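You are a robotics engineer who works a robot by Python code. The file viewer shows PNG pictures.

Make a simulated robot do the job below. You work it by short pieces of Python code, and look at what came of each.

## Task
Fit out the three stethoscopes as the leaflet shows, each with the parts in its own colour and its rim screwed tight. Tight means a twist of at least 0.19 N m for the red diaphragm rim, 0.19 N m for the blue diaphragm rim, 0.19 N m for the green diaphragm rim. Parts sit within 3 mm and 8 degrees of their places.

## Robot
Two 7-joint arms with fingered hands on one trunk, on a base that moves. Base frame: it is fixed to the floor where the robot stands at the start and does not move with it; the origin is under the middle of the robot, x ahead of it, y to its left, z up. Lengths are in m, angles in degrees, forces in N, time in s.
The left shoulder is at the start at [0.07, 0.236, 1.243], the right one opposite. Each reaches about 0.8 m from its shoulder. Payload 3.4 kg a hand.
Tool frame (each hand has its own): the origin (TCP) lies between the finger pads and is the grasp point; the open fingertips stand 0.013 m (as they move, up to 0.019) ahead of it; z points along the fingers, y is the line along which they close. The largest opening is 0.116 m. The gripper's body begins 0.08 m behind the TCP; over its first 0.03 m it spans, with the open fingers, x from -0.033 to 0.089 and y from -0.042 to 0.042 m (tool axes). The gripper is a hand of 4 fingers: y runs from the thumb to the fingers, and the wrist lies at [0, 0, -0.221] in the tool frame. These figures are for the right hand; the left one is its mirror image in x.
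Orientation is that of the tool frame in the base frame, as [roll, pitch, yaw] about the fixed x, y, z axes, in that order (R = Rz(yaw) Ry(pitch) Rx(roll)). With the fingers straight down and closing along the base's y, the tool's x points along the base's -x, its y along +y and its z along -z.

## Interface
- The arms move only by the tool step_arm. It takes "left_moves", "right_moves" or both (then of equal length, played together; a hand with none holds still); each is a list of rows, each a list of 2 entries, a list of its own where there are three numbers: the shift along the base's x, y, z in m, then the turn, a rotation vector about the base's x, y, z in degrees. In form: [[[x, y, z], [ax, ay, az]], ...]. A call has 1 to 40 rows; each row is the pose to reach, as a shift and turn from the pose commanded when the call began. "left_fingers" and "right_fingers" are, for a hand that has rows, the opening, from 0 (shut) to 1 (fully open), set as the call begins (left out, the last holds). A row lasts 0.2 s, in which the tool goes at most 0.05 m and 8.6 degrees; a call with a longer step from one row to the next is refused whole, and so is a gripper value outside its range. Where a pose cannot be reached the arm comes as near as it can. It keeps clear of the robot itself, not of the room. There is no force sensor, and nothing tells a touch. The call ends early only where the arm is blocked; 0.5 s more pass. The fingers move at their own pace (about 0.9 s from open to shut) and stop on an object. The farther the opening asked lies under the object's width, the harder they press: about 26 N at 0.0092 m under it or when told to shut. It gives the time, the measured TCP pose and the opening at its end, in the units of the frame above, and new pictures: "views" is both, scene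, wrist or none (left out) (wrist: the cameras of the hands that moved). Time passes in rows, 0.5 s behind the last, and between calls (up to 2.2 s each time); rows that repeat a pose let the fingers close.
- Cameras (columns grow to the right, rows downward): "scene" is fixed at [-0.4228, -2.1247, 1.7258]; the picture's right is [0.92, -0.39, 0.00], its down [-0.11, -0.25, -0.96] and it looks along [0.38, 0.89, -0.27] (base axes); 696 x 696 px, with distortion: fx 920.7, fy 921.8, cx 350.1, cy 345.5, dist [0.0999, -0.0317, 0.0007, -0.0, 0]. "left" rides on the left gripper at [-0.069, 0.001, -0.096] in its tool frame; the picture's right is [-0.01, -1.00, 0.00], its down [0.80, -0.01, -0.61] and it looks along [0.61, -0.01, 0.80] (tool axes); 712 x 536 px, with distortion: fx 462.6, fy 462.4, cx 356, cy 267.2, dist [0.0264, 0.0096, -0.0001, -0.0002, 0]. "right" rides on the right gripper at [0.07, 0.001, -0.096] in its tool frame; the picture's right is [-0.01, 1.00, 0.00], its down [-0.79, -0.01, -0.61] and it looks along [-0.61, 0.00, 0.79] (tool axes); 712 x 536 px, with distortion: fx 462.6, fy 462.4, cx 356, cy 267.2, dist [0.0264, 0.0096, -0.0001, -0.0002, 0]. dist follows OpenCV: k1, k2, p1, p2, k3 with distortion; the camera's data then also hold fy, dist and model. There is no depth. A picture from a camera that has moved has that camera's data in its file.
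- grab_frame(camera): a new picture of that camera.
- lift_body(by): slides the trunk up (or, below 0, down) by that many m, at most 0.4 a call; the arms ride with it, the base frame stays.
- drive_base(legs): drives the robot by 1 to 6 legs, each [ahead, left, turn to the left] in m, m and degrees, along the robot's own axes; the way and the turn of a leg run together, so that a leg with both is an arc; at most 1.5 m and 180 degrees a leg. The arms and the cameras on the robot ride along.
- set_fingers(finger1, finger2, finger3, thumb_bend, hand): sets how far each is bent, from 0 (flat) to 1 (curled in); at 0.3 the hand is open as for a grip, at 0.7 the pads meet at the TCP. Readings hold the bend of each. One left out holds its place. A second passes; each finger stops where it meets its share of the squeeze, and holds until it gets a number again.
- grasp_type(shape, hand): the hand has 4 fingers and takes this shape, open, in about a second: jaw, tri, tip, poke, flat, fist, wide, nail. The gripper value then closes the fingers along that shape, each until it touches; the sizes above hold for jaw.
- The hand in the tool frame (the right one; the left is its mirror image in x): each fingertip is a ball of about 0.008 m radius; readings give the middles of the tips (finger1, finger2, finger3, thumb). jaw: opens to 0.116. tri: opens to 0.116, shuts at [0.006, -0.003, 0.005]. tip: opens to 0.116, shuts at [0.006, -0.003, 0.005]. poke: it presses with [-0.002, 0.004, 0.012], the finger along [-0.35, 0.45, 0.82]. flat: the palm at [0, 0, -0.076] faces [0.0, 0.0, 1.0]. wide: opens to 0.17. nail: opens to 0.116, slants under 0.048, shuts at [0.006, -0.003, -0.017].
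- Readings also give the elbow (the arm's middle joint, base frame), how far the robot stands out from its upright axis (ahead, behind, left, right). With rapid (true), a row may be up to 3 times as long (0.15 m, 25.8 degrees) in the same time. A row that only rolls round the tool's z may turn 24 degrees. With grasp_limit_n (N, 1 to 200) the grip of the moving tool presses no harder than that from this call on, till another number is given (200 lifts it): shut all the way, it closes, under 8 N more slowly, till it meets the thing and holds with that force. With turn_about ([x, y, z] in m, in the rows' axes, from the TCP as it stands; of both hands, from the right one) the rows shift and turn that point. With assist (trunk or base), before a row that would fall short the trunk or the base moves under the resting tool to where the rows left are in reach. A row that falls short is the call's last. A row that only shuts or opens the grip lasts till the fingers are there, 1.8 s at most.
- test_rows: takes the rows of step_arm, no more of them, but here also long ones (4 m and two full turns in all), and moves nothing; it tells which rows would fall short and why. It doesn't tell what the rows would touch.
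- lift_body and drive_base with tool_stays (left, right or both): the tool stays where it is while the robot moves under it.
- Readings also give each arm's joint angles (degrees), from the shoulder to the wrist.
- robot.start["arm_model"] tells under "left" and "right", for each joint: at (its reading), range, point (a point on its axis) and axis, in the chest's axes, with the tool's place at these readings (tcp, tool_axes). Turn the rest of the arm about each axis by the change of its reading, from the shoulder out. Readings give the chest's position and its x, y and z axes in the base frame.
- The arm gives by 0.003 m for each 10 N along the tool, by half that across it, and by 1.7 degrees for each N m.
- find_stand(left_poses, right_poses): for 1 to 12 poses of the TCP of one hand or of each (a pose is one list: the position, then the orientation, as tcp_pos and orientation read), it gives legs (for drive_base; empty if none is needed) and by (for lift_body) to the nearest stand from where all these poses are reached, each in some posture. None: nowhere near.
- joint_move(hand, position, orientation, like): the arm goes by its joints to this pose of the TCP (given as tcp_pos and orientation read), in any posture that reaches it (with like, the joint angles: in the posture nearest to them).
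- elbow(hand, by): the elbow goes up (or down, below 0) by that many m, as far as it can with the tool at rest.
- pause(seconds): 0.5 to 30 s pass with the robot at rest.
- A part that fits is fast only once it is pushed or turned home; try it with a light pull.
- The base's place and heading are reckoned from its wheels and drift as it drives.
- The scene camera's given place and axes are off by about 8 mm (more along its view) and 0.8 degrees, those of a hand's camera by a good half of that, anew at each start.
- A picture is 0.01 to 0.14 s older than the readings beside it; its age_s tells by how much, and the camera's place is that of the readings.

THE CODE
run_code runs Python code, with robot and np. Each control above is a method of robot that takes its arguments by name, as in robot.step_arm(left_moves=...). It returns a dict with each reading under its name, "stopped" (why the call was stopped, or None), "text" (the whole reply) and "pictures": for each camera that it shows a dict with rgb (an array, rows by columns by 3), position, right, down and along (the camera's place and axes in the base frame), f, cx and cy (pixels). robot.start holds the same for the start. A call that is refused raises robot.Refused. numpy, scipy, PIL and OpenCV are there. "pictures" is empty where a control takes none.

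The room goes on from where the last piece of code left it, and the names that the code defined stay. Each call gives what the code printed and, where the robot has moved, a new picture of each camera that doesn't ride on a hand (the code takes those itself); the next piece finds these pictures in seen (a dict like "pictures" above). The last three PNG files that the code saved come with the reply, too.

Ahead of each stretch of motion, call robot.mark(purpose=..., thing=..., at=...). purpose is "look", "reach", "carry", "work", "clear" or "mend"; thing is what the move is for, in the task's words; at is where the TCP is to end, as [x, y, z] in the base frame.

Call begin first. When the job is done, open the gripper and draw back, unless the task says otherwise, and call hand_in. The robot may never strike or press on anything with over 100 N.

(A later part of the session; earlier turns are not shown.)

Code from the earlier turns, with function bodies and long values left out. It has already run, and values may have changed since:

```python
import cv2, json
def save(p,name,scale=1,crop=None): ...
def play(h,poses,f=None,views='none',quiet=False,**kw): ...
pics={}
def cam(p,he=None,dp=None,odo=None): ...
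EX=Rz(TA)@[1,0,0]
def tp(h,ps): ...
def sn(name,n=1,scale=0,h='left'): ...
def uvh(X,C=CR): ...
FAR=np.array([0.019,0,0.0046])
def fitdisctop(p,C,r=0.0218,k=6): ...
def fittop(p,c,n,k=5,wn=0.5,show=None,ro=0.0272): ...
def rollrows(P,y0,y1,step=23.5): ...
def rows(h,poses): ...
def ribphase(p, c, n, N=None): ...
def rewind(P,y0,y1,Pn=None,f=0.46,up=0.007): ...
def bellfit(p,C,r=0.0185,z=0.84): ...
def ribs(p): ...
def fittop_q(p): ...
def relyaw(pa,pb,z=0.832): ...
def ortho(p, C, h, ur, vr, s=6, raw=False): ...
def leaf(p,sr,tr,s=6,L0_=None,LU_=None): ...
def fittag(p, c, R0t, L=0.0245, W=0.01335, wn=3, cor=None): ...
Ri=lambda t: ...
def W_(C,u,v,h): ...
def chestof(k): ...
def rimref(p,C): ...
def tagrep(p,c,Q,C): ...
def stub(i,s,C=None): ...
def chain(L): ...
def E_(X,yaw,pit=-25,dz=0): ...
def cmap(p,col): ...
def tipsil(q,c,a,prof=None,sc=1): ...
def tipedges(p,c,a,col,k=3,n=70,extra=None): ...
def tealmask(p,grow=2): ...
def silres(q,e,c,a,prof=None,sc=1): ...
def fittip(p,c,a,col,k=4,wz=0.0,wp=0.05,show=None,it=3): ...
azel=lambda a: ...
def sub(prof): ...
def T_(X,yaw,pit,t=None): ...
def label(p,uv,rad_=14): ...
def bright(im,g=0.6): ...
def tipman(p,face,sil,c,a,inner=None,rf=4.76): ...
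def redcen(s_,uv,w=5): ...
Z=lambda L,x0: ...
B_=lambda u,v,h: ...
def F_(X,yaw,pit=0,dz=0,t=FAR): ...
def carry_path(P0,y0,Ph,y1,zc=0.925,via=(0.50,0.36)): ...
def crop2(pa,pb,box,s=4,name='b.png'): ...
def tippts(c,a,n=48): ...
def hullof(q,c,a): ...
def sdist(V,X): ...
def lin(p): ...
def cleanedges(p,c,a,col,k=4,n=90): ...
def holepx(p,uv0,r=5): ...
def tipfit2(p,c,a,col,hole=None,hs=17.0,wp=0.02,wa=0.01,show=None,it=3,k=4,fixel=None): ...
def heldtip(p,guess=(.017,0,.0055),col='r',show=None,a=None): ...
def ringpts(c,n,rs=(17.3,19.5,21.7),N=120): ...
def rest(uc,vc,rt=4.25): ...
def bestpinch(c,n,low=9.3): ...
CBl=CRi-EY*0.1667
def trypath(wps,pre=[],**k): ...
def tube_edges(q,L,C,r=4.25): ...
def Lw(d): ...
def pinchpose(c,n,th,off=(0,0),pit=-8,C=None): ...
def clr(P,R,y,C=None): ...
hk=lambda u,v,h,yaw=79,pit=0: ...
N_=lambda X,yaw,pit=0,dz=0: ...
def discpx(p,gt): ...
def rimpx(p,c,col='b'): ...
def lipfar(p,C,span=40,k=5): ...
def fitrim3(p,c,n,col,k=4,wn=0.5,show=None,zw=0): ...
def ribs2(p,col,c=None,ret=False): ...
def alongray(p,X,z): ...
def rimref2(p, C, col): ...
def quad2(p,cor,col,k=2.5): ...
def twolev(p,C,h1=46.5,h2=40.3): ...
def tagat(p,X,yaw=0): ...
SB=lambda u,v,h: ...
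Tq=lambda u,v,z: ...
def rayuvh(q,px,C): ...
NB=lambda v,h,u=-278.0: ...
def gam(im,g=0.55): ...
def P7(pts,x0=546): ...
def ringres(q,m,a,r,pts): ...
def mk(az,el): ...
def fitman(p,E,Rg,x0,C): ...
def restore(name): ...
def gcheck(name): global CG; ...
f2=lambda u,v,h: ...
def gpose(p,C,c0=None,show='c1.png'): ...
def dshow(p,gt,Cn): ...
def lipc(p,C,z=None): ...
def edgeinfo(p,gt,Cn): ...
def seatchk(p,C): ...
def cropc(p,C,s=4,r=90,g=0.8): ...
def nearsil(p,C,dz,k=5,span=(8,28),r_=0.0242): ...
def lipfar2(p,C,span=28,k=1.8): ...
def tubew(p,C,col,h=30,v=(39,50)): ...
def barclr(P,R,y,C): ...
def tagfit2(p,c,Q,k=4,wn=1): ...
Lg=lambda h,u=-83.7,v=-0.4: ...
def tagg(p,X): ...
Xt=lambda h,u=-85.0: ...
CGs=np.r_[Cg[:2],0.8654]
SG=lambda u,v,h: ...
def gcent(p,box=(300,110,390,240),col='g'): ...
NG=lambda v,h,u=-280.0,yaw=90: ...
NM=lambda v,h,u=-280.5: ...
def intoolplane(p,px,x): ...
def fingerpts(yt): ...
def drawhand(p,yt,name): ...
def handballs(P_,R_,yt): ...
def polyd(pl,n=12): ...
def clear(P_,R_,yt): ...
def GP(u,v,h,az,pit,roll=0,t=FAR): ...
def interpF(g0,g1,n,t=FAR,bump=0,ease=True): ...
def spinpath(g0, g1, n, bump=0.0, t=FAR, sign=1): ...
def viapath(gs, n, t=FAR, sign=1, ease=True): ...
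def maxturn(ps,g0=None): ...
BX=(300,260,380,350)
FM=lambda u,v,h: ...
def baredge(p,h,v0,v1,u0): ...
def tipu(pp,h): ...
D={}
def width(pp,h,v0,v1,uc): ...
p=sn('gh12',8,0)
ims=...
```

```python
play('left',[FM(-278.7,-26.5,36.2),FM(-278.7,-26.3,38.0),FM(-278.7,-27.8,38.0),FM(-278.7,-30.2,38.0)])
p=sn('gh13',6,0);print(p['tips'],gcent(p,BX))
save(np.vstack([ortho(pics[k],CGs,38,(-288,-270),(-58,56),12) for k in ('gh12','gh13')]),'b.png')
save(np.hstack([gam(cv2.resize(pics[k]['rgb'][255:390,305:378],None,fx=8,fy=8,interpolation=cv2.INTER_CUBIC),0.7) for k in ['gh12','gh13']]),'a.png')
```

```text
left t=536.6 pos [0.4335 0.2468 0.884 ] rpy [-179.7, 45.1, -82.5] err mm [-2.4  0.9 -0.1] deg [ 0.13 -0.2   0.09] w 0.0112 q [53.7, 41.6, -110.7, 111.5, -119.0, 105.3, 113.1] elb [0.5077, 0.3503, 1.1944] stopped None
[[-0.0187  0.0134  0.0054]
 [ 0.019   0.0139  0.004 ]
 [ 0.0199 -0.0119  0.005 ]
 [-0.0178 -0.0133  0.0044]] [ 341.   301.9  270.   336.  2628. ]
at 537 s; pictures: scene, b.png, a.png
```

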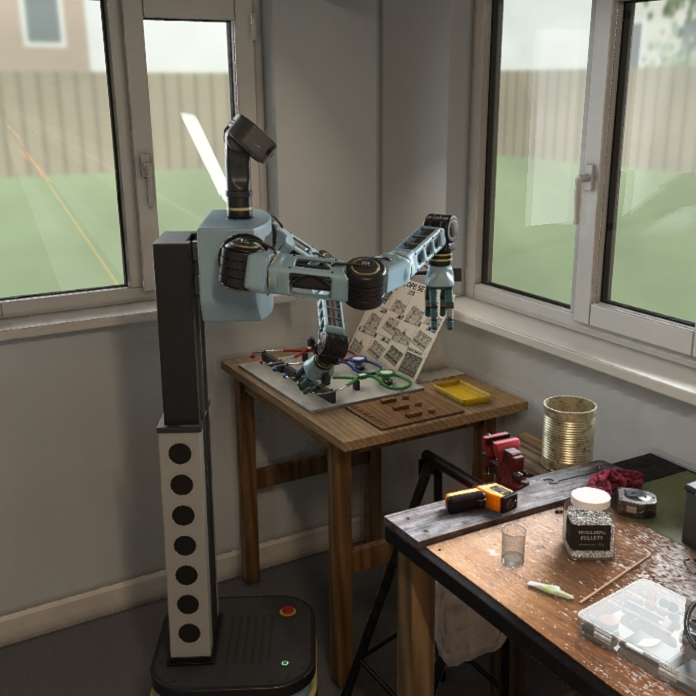

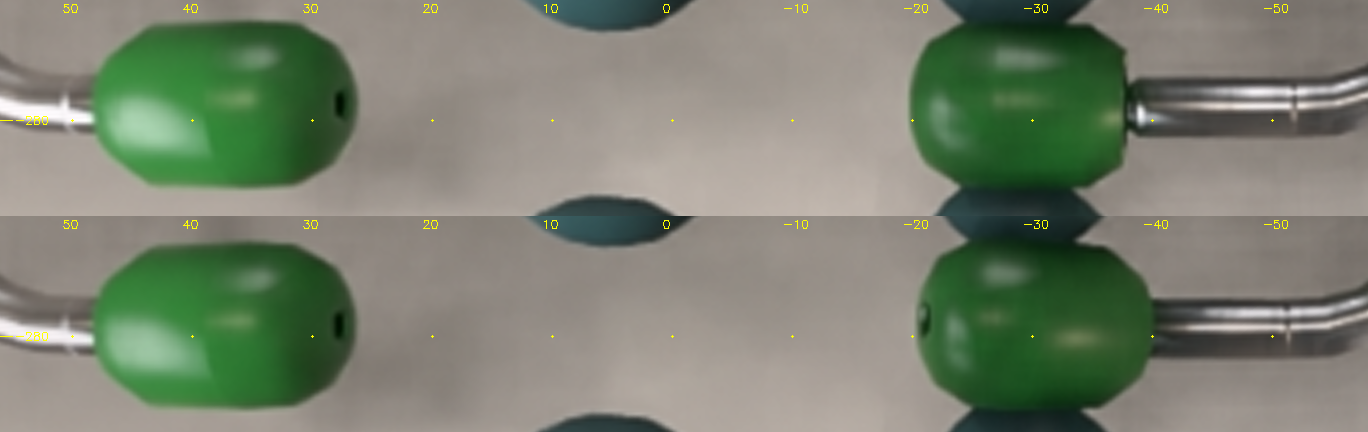

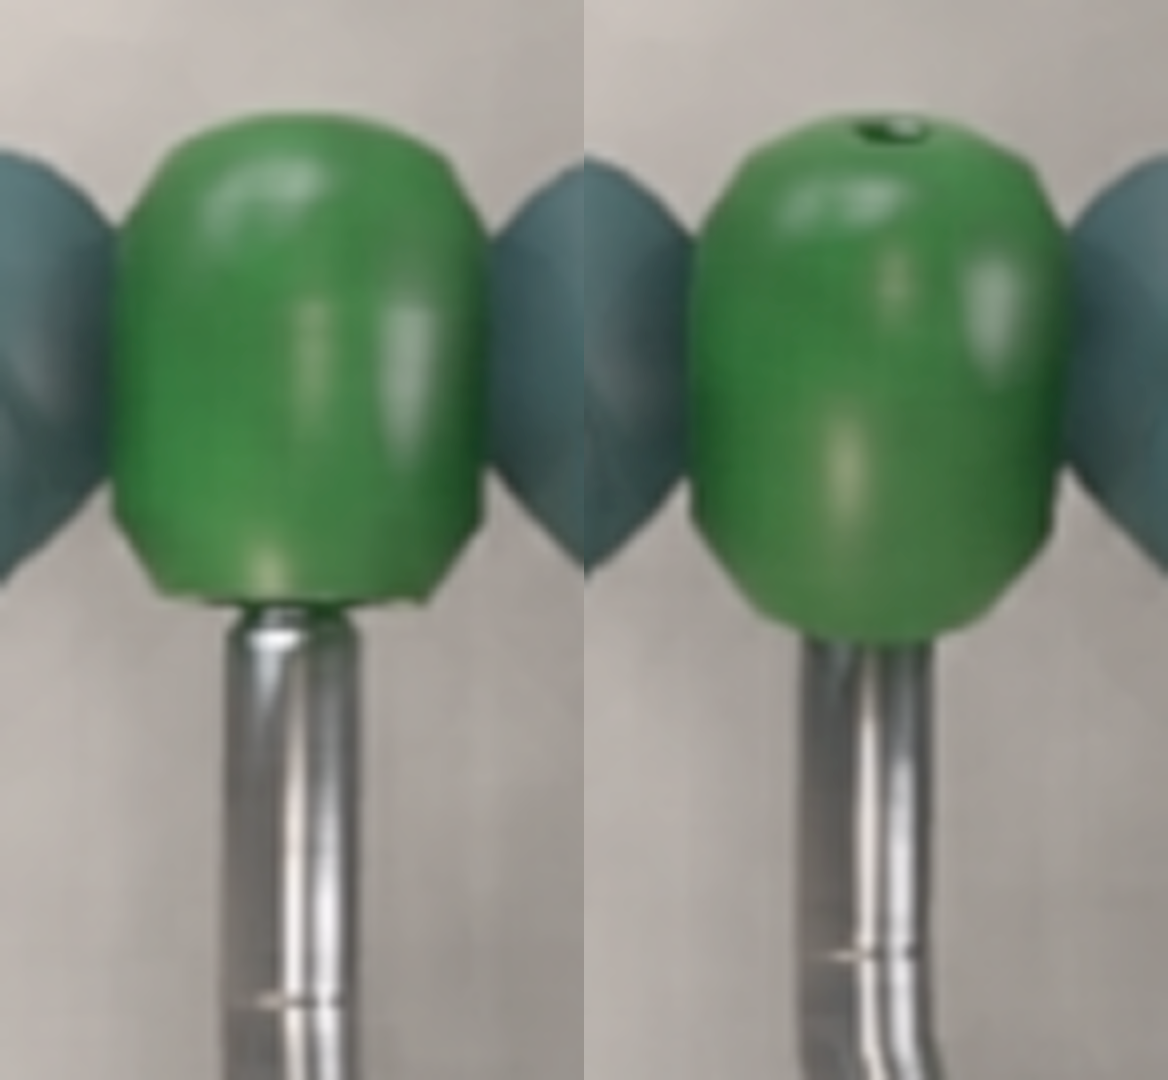

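```python
for k,el in (('gh10',0),('gh12',4),('gh13',-16)):
    P_,R_=pics[k]['cmd'];c,a,qq=fittip(pics[k],P_+R_@FAR+[0,0,0.002],mk(270,el),'g',k=3,wp=0.03);print(k,uvh(c,CGs),azel(a),qq,'mouth',uvh(c+a*0.0085,CGs))
play('left',[FM(-278.7,-30.3,36.9),FM(-278.7,-30.4,35.8)])
p=sn('gh14',6,0);print(p['tips'],gcent(p,BX))
P_,R_=p['cmd'];c,a,qq=fittip(p,P_+R_@FAR+[0,0,0.002],mk(270,-5),'g',k=3,wp=0.03);print(uvh(c,CGs),azel(a),qq,'mouth',uvh(c+a*0.0085,CGs))
save(np.vstack([ortho(pics[k],CGs,38,(-288,-270),(-58,56),12) for k in ('gh12','gh13','gh14')]),'b.png')
save(np.hstack([gam(cv2.resize(pics[k]['rgb'][255:390,305:378],None,fx=8,fy=8,interpolation=cv2.INTER_CUBIC),0.7) for k in ['gh13','gh14']]),'a.png')
```

```text
gh10 [-279.5  -24.1   40.1] [-87.1   7.2] [ 0.15 50.  ] mouth [-279.1  -32.5   41.1]
gh12 [-278.7  -28.7   38. ] [-91.4   9.1] [ 0.18 48.  ] mouth [-278.9  -37.1   39.3]
gh13 [-278.9  -30.2   43.2] [-93.9 -30.9] [ 0.25 48.  ] mouth [-279.4  -37.5   38.8]
left t=537.5 pos [0.4349 0.2478 0.8815] rpy [-179.7, 45.1, -82.6] err mm [-1.   2.1 -0.4] deg [ 0.13 -0.2  -0.01] w 0.0115 q [53.5, 41.3, -110.7, 111.0, -119.0, 105.1, 113.0] elb [0.5094, 0.3478, 1.1964] stopped None
[[-0.0187  0.0134  0.0054]
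 [ 0.0188  0.014   0.0049]
 [ 0.0197 -0.0122  0.0042]
 [-0.0178 -0.0133  0.0044]] [ 341.   297.9  266.   332.  2621. ]
[-278.9  -29.1   40.7] [-94.9 -24.2] [ 0.18 50.  ] mouth [-279.5  -36.9   37.2]
at 538 s; pictures: scene, b.png, a.png
```

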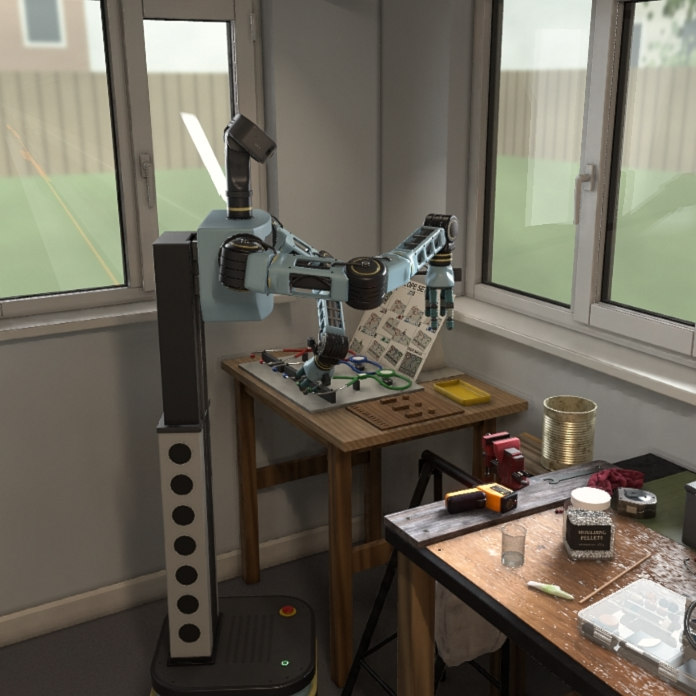

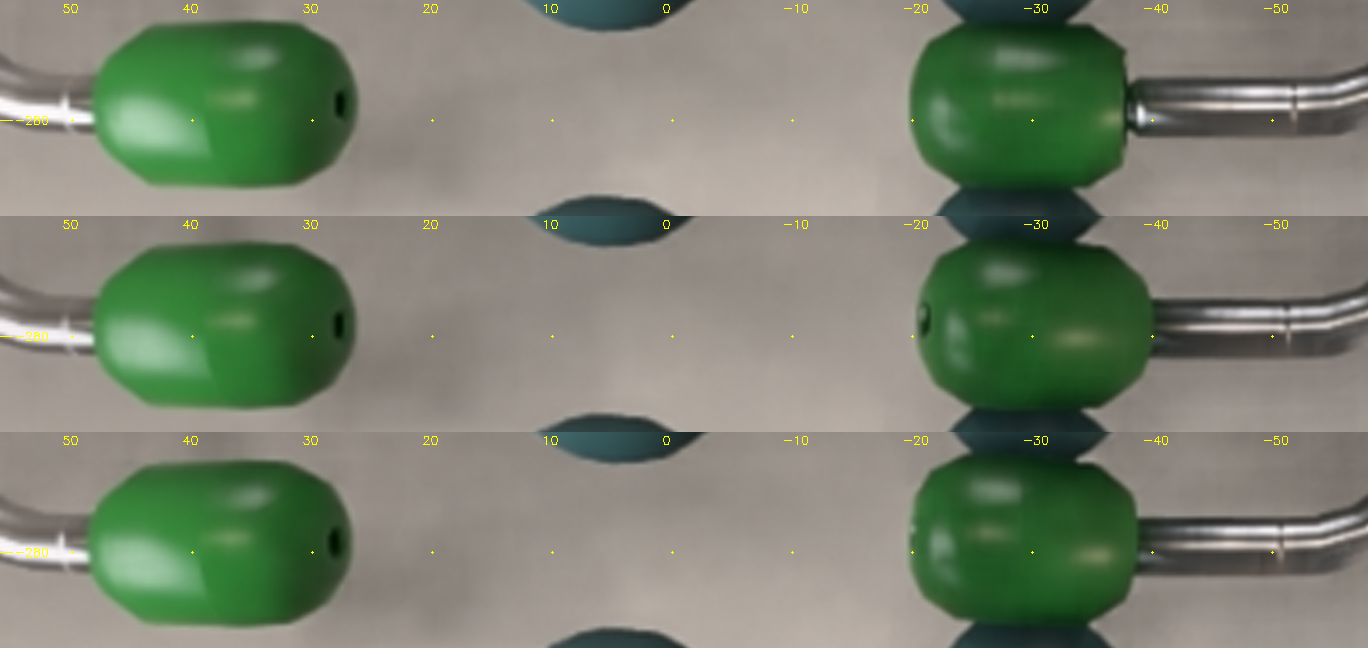

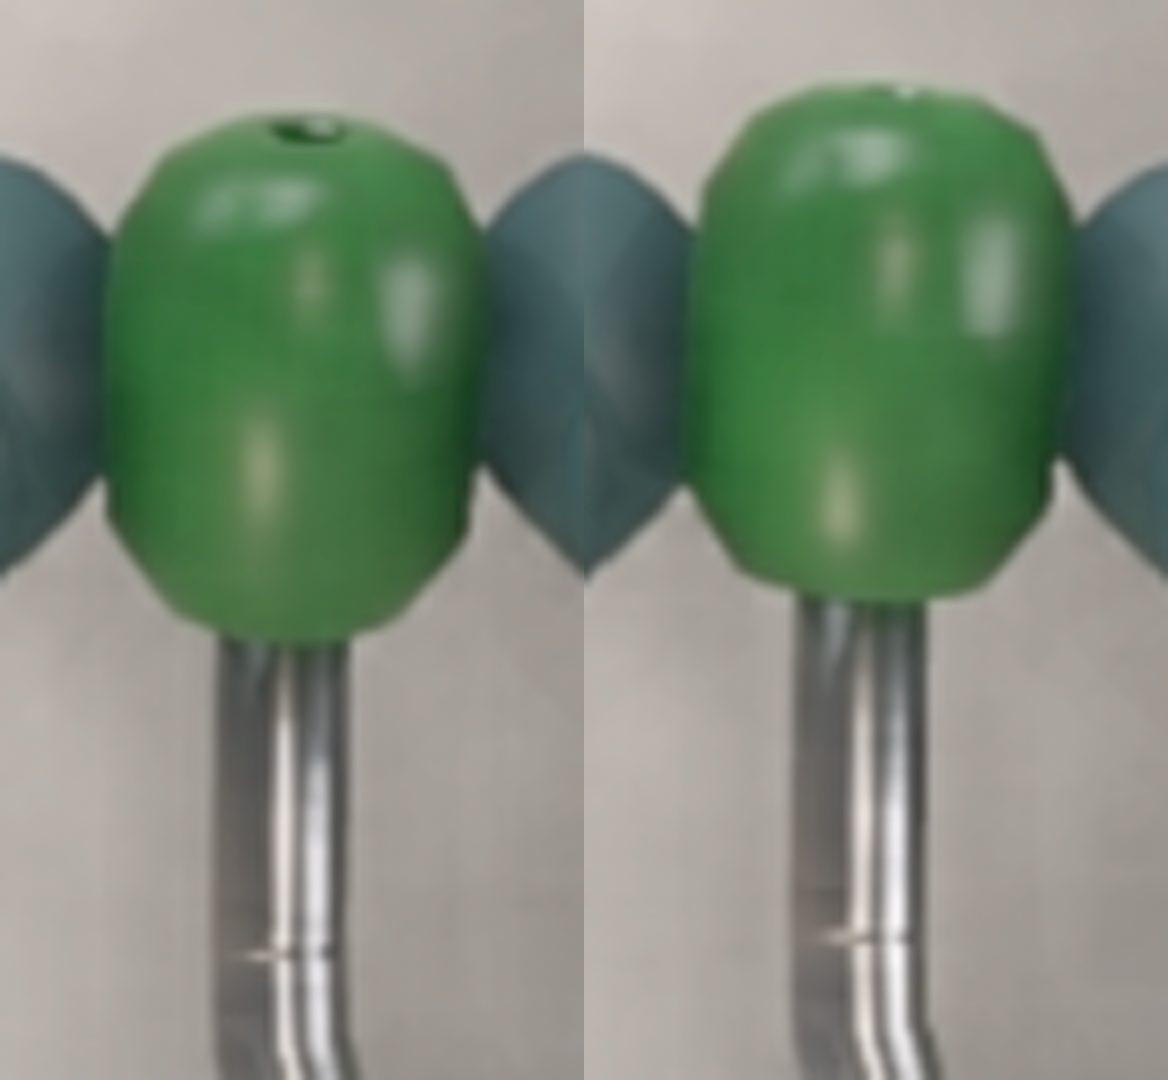

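```python
ims=[]
for k in ('p4','p5','p6','p7','p8','p9'):
    im=ortho(pics[k],CBl,37.7,(-288,-268),(-58,-12),16,raw=True);cv2.putText(im,k,(5,25),0,.9,(255,255,0),2);ims.append(gam(im,0.7))
save(np.vstack([np.hstack(ims[0:2]),np.hstack(ims[2:4]),np.hstack(ims[4:6])]),'a.png')
ims=[]
for k in ('gh10','gh12','gh13','gh14'):
    im=ortho(pics[k],CGs,38,(-289,-269),(-58,-12),16,raw=True);cv2.putText(im,k,(5,25),0,.9,(255,255,0),2);ims.append(gam(im,0.7))
save(np.vstack([np.hstack(ims[0:2]),np.hstack(ims[2:4])]),'b.png')
for k in ('p4','p5','p6','p7','p8'):
    P_,R_=pics[k]['cmd'];c,a,qq=fittip(pics[k],P_+R_@FAR-[0,0,0.004],mk(270,0),'b',k=7,wp=0.03);c,a,qq=fittip(pics[k],c,a,'b',k=2,wp=0.03);print(k,uvh(P_+R_@FAR,CBl),uvh(c,CBl),azel(a),qq,'mouth',uvh(c+a*0.0085,CBl),uvh(cam(pics[k])['position'],CBl))
```

```text
p4 [-277.5  -19.    52. ] [-277.4  -18.7   47.8] [-90.1  -7.8] [ 0.06 43.  ] mouth [-277.4  -27.2   46.7] [-274.6   12.4  186.7]
p5 [-277.8  -29.3   42.1] [-277.9  -28.6   36.2] [-91.7  -0.5] [ 0.15 42.  ] mouth [-278.1  -37.1   36.1] [-274.9    2.1  176.8]
p6 [-277.9  -29.6   44. ] [-278.2  -28.4   38.3] [-94.2  -5. ] [ 0.13 42.  ] mouth [-278.8  -36.8   37.5] [-275.     1.8  178.7]
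p7 [-278.3  -27.6   38.1] [-277.4  -28.4   36.8] [-94.9  -3.7] [ 0.22 70.  ] mouth [-278.1  -36.8   36.2] [-275.4    3.8  172.8]
p8 [-278.2  -27.7   37.8] [-278.2  -28.4   37.8] [-93.2  -3.9] [ 0.16 37.  ] mouth [-278.7  -36.8   37.3] [-275.3    3.7  172.5]
at 538 s; pictures: a.png, b.png
```

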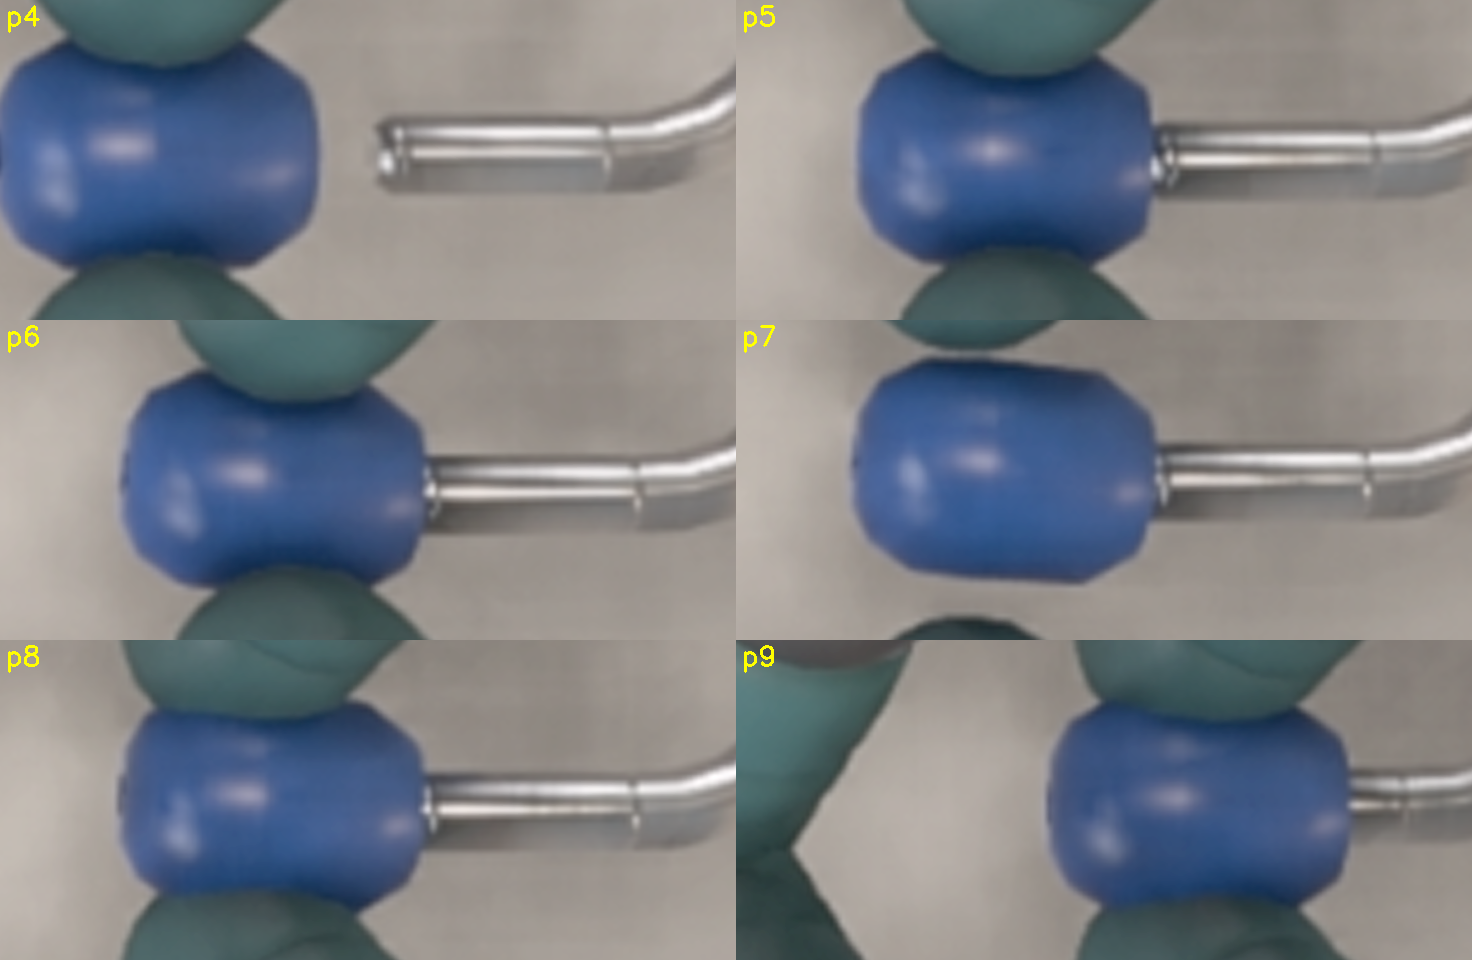

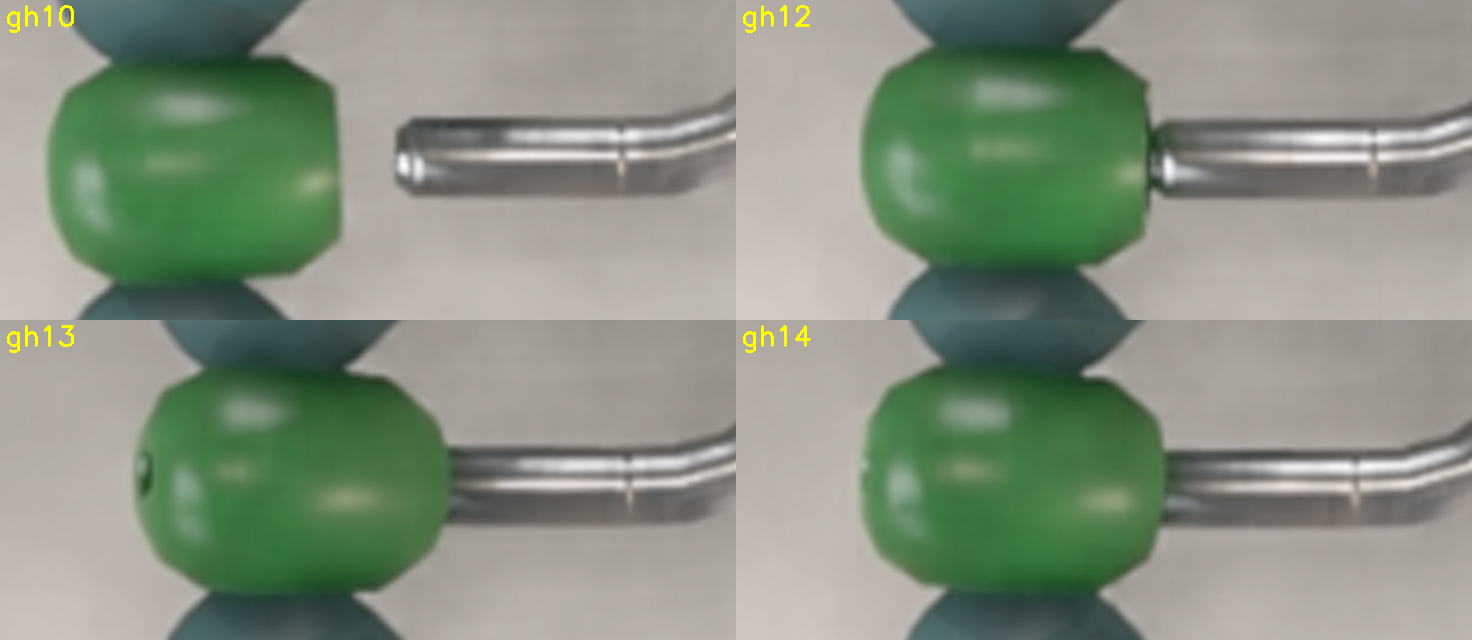

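```python
play('left',[FM(-279.1,-30.3,34.6),FM(-279.3,-30.1,33.5)])
p=sn('gh15',6,0);print(p['tips'],gcent(p,BX))
P_,R_=p['cmd'];c,a,qq=fittip(p,P_+R_@FAR+[0,0,0.004],mk(270,-5),'g',k=5,wp=0.03);c,a,qq=fittip(p,c,a,'g',k=2,wp=0.03);print(uvh(c,CGs),azel(a),qq,'mouth',uvh(c+a*0.0085,CGs))
ims=[]
for k in ('gh12','gh13','gh14','gh15'):
    im=ortho(pics[k],CGs,38,(-289,-269),(-58,-12),16,raw=True);cv2.putText(im,k,(5,25),0,.9,(255,255,0),2);ims.append(gam(im,0.7))
save(np.vstack([np.hstack(ims[0:2]),np.hstack(ims[2:4])]),'b.png')
```

```text
left t=538.3 pos [0.4332 0.2461 0.8806] rpy [-179.7, 45.1, -82.5] err mm [-2.1  0.2  1. ] deg [ 0.13 -0.2   0.09] w 0.0114 q [53.3, 41.1, -110.8, 110.7, -119.2, 104.9, 113.0] elb [0.5081, 0.348, 1.1926] stopped None
[[-0.0187  0.0134  0.0054]
 [ 0.0191  0.0123  0.0057]
 [ 0.0197 -0.0122  0.0042]
 [-0.0178 -0.0133  0.0044]] [ 341.7  296.6  265.   330.  2704. ]
[-279.3  -28.5   38.6] [-89.9 -15. ] [ 0.2 47. ] mouth [-279.3  -36.7   36.4]
at 539 s; pictures: scene, b.png
```

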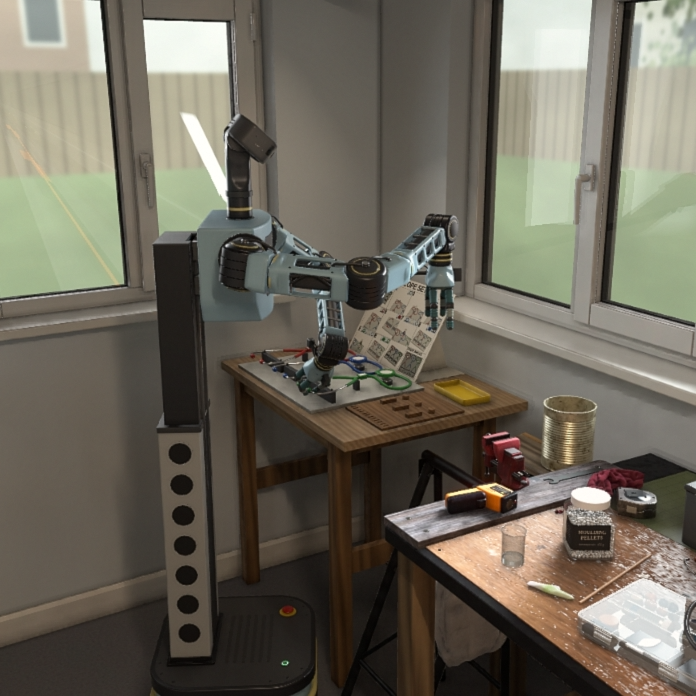

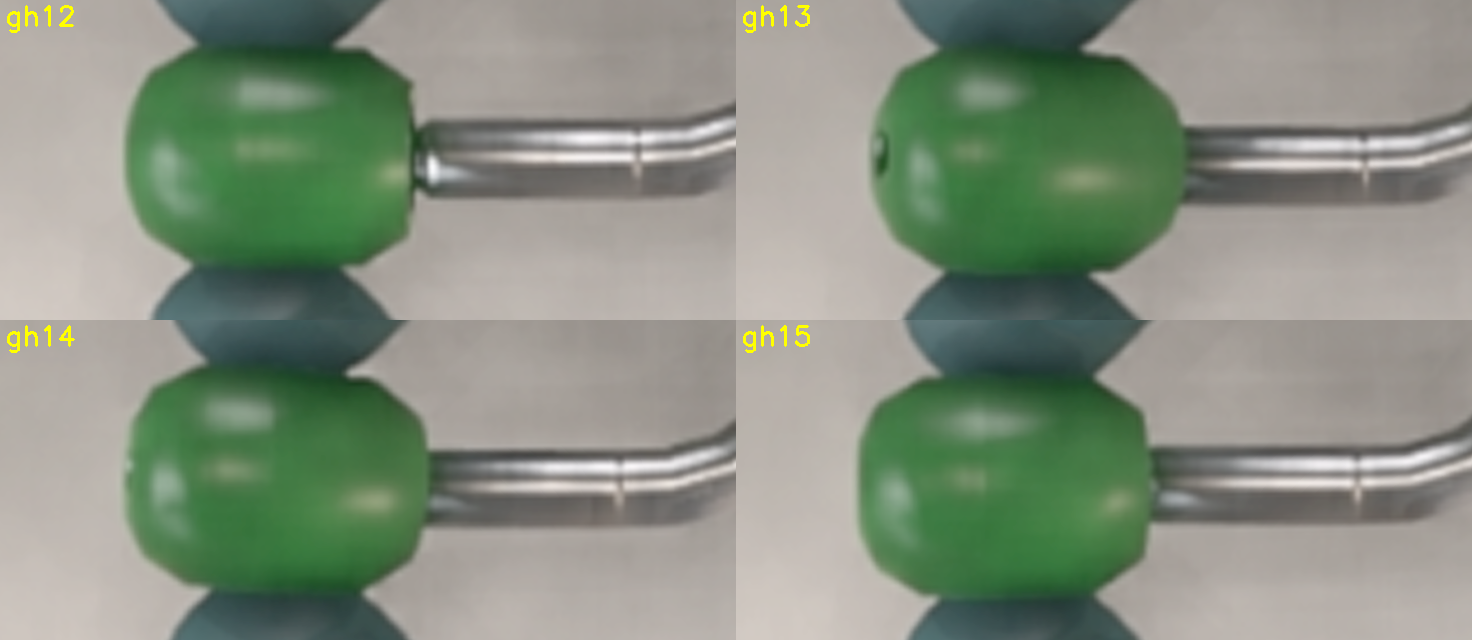

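```python
play('left',[FM(-279.3,-30.1,33.5),FM(-279.2,-29,35.8),FM(-279.1,-27.8,38.0)],f=0.14)
p=sn('gh16',6,0);print(p['tips'],gcent(p,BX))
P_,R_=p['cmd'];c,a,qq=fittip(p,SG(-279.2,-28.5,38),mk(270,0),'g',k=5,wp=0.03);c,a,qq=fittip(p,c,a,'g',k=2,wp=0.03);print(uvh(c,CGs),azel(a),qq,'mouth',uvh(c+a*0.0085,CGs))
ims=[]
for k in ('gh15','gh16'):
    im=ortho(pics[k],CGs,38,(-292,-266),(-58,-12),16,raw=True);cv2.putText(im,k,(5,25),0,.9,(255,255,0),2);ims.append(gam(im,0.7))
save(np.hstack(ims),'b.png')
```

```text
left t=539.8 pos [0.4323 0.2484 0.8831] rpy [-179.7, 45.1, -82.5] err mm [-2.9  0.2 -1. ] deg [ 0.13 -0.2   0.09] w 0.0165 q [53.6, 41.7, -110.7, 111.6, -119.1, 105.2, 113.1] elb [0.5118, 0.3456, 1.1968] stopped None
[[-0.0189  0.0158  0.0053]
 [ 0.0191  0.0154  0.0059]
 [ 0.0193 -0.0165  0.0042]
 [-0.0176 -0.0162  0.0048]] [ 341.5  300.1  270.   333.  2494. ]
[-279.3  -26.9   38.8] [-89.3  12.6] [ 0.31 70.  ] mouth [-279.2  -35.2   40.7]
at 540 s; pictures: scene, b.png
```

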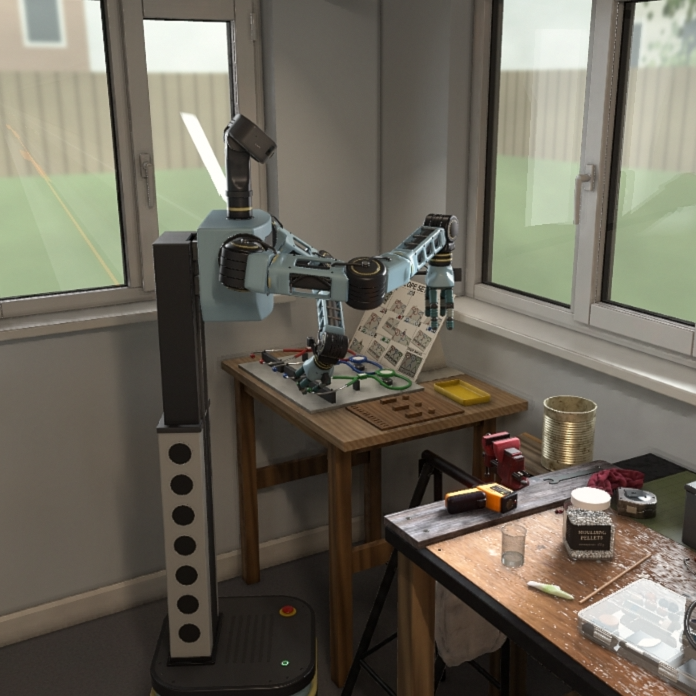

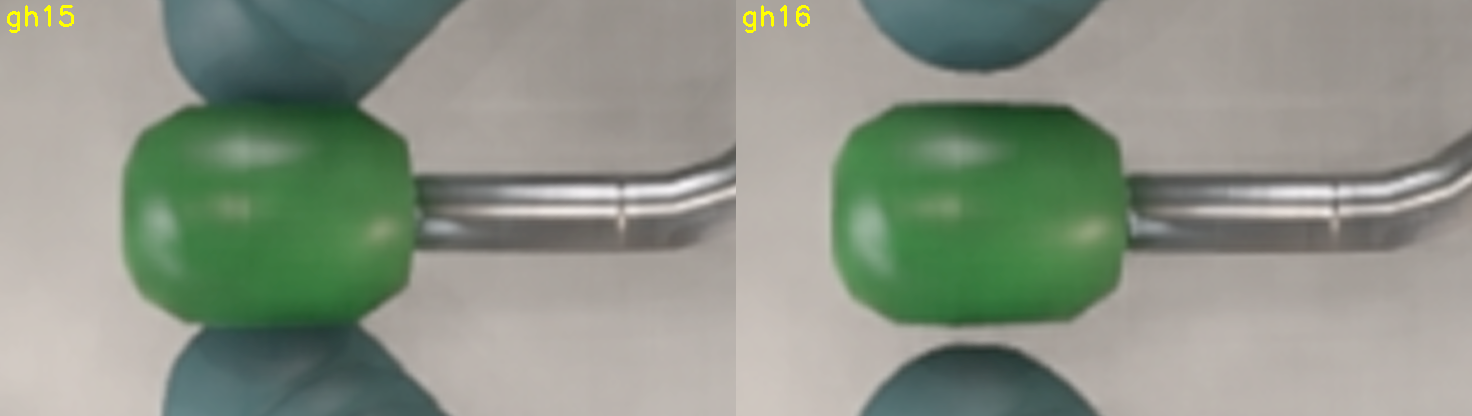

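```python
g=FM(-279.2,-27.8,38.5)
play('left',[g,g,g],f=0.0,grasp_limit_n=30,quiet=True)
p=sn('gh17',3,0);print(p['tips'],gcent(p,BX))
a0=gcent(p,BX)
ps=[FM(-279.2,v,h) for v,h in ((-30.3,38.6),(-34,38.7),(-38,38.9),(-42.3,39.0))];t=tp('left',ps);print(t)
if t.startswith('every') and abs(a0[0]-341.5)<6 and abs(a0[1]-300)<6 and a0[4]>1800:
    play('left',ps)
    p=sn('gh18',6,0);print(p['tips'],gcent(p,BX))
ims=[gam(ortho(pp,CGs,38,(-292,-266),(-58,-12),16,raw=True),0.7) for pp in (pics['gh17'],p)]
save(np.hstack(ims),'b.png')
```

```text
[[-0.0191  0.0051  0.0038]
 [ 0.0187  0.0112  0.0035]
 [ 0.019  -0.0102  0.0039]
 [-0.0172 -0.0047  0.0027]] [ 341.5  305.3  273.   339.  2482. ]
every row is in reach
left t=542.9 pos [0.4341 0.2418 0.8821] rpy [-179.8, 45.7, -82.5] err mm [-2.8  8.  -3. ] deg [ 0.71 -0.05  0.16] w 0.0033 q [56.6, 38.5, -113.5, 109.9, -115.5, 104.4, 114.5] elb [0.5167, 0.3333, 1.1987] stopped None
[[-0.0191  0.0051  0.0038]
 [ 0.0187  0.0112  0.0035]
 [ 0.019  -0.0102  0.0039]
 [-0.0172 -0.0047  0.0027]] [ 342.7  290.3  260.   322.  2427. ]
at 543 s; pictures: scene, b.png
```

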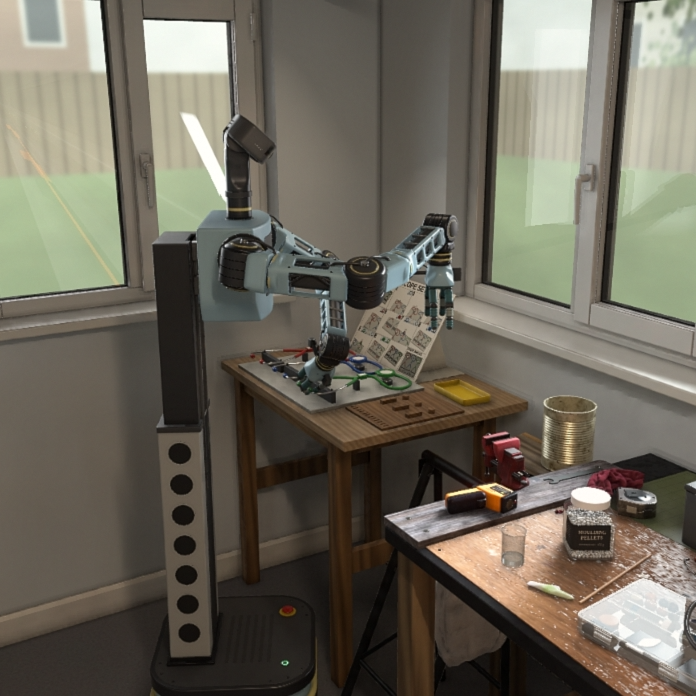

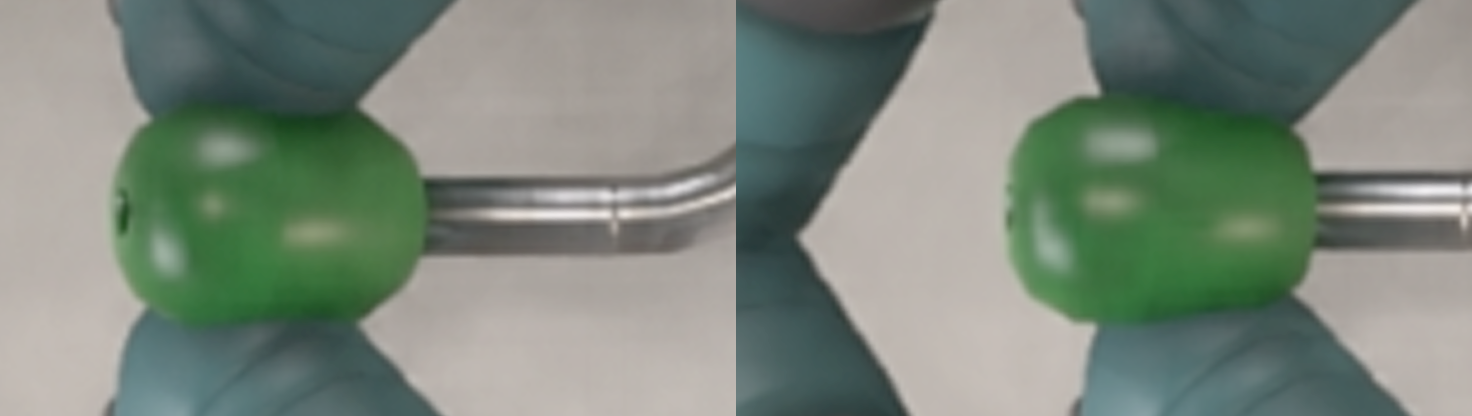

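```python
play('left',[FM(-279.2,-38,38.3),FM(-279.2,-34.5,37.3)],quiet=False)
p=sn('gh19',3,0)
play('left',[FM(-279.2,-34.3,37.3),FM(-279.2,-32,38.2),FM(-279.2,-30.6,39.2)],f=0.14)
p=sn('gh20',6,0);print(p['tips'],gcent(p,BX))
c,a,qq=fittip(p,SG(-279.2,-30.5,38.5),mk(270,-5),'g',k=5,wp=0.03);c,a,qq=fittip(p,c,a,'g',k=2,wp=0.03);print(uvh(c,CGs),azel(a),qq,'mouth',uvh(c+a*0.0085,CGs))
ims=[gam(ortho(pics[k],CGs,38,(-292,-266),(-60,-14),16,raw=True),0.7) for k in ('gh16','gh18','gh19','gh20')]
save(np.vstack([np.hstack(ims[:2]),np.hstack(ims[2:])]),'b.png')
```

```text
left t=543.6 pos [0.4343 0.2423 0.8816] rpy [-179.7, 45.4, -82.6] err mm [-1.6  0.7 -1.8] deg [ 0.42 -0.16 -0.01] w 0.0033 q [56.6, 39.4, -113.7, 110.6, -116.3, 103.8, 114.4] elb [0.5193, 0.3372, 1.1978] stopped None
left t=545.3 pos [0.4332 0.2468 0.8852] rpy [-179.6, 45.1, -82.5] err mm [-2.3  1.3 -0.1] deg [ 0.14 -0.27  0.02] w 0.0157 q [56.9, 40.7, -113.9, 112.1, -116.7, 103.7, 114.5] elb [0.5185, 0.3447, 1.2002] stopped None
[[-0.0195  0.0157  0.0056]
 [ 0.019   0.016   0.0052]
 [ 0.019  -0.0149  0.0056]
 [-0.0191 -0.0156  0.0051]] [ 342.3  305.3  275.   337.  2455. ]
[-279.2  -31.2   39. ] [-89.7 -20.8] [ 0.27 70.  ] mouth [-279.2  -39.2   36. ]
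at 545 s; pictures: scene, b.png
```

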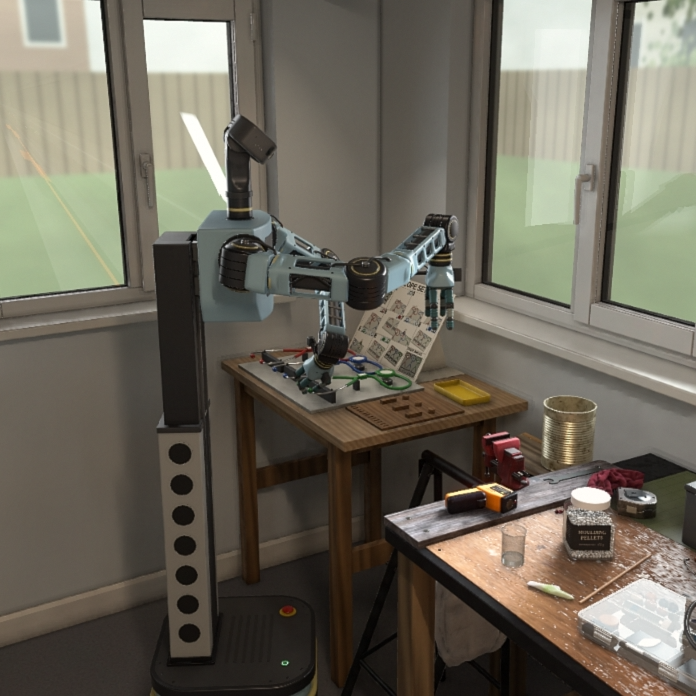

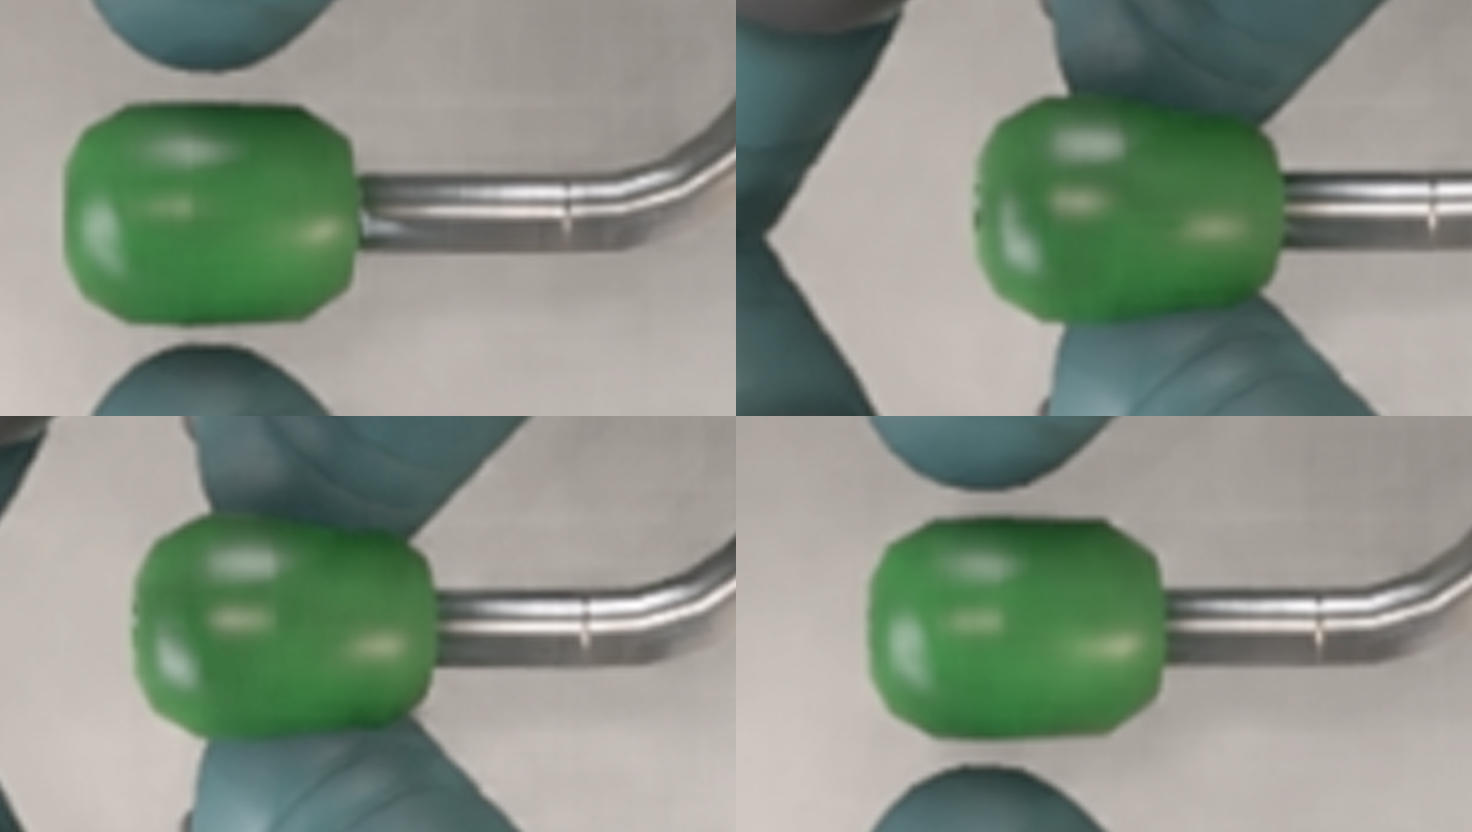

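```python
play('left',[FM(-279.2,-30.6,39.2),FM(-279.2,-30.5,38.4),FM(-279.2,-30.4,37.2),FM(-279.2,-30.4,36.6)],f=0.0,grasp_limit_n=30)
p=sn('gh21',6,0);print(p['tips'],gcent(p,BX))
ims=[gam(ortho(pics[k],CGs,38,(-292,-266),(-60,-14),16,raw=True),0.7) for k in ('gh20','gh21','gh17')]+[gam(ortho(pics['p8'],CBl,38,(-292,-266),(-60,-14),16,raw=True),0.7)]
save(np.vstack([np.hstack(ims[:2]),np.hstack(ims[2:])]),'b.png')
for k in ('p8','p9','p10','gf12','gf13','gf14','b2u','b2v','b2w'): print(k,((pics[k]['tcp'][0]-pics[k]['cmd'][0])*1e3).round(1))
```

```text
left t=547.1 pos [0.4324 0.2477 0.8835] rpy [-179.8, 45.2, -82.7] err mm [-3.   2.1  0.8] deg [ 0.22 -0.11 -0.04] w 0.0039 q [56.7, 40.6, -114.0, 111.6, -116.8, 103.5, 114.2] elb [0.5175, 0.3441, 1.1993] stopped None
[[-0.0197  0.0052  0.0023]
 [ 0.0189  0.0108  0.0034]
 [ 0.019  -0.0124  0.0048]
 [-0.0195 -0.0046  0.0023]] [ 342.7  309.2  278.   341.  2406. ]
p8 [-3.2 -0.4 -1.1]
p9 [-2.8  2.7 -0.5]
p10 [-1.9 -3.2  0. ]
gf12 [-1.7  0.  -0.7]
gf13 [-2.2 -5.2  0.1]
gf14 [-1.1 -7.3  0.2]
b2u [-3.  -0.9  0.4]
b2v [-2.2 -6.8  1. ]
b2w [-1.6 -4.7  2.1]
at 547 s; pictures: scene, b.png
```

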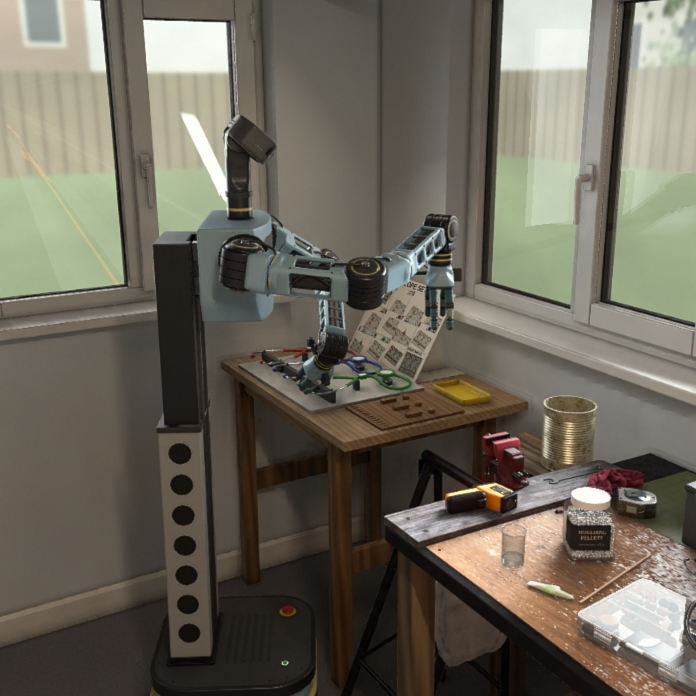

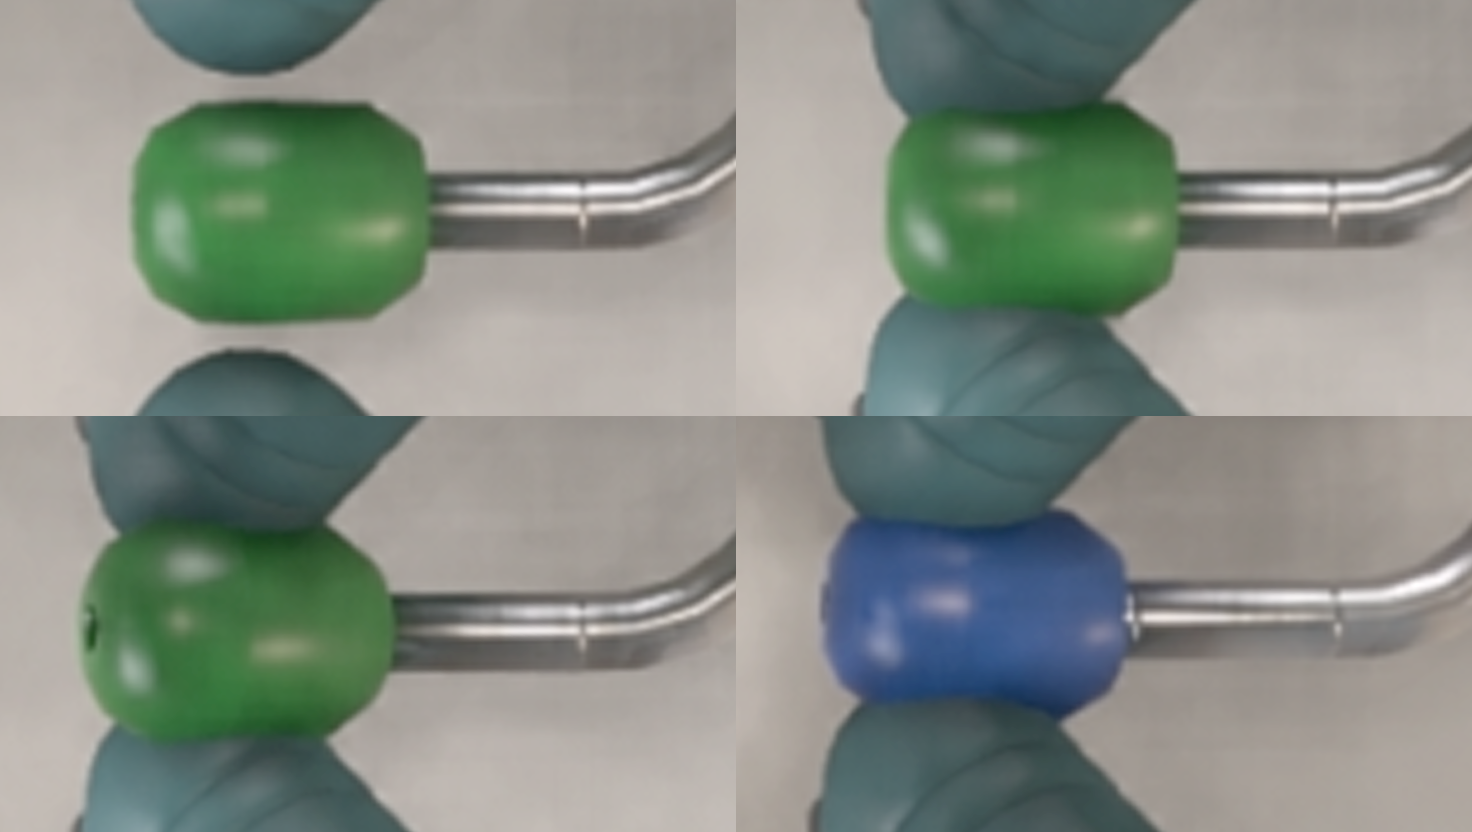

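```python
play('left',[FM(-279.2,v,h) for v,h in ((-32.8,36.8),(-36.5,37.1),(-40.5,37.3))])
p=sn('gh22',6,0);print(p['tips'],gcent(p,BX))
ims=[gam(ortho(pics[k],CGs,38,(-292,-266),(-64,-18),16,raw=True),0.7) for k in ('gh21','gh22')]+[gam(ortho(pics[k],CBl,38,(-292,-266),(-64,-18),16,raw=True),0.7) for k in ('p9','p10')]
save(np.vstack([np.hstack(ims[:2]),np.hstack(ims[2:])]),'b.png')
```

```text
left t=548.5 pos [0.4337 0.2387 0.8828] rpy [-179.9, 45.5, -82.6] err mm [-3.   3.1 -0.6] deg [ 0.5  -0.01  0.13] w 0.0039 q [56.5, 38.8, -113.4, 110.0, -115.9, 104.0, 114.2] elb [0.5191, 0.337, 1.1963] stopped None
[[-0.0197  0.0052  0.0023]
 [ 0.0191  0.0108  0.0052]
 [ 0.019  -0.0124  0.0048]
 [-0.0195 -0.0046  0.0023]] [ 342.4  302.3  272.   332.  2324. ]
at 549 s; pictures: scene, b.png
```

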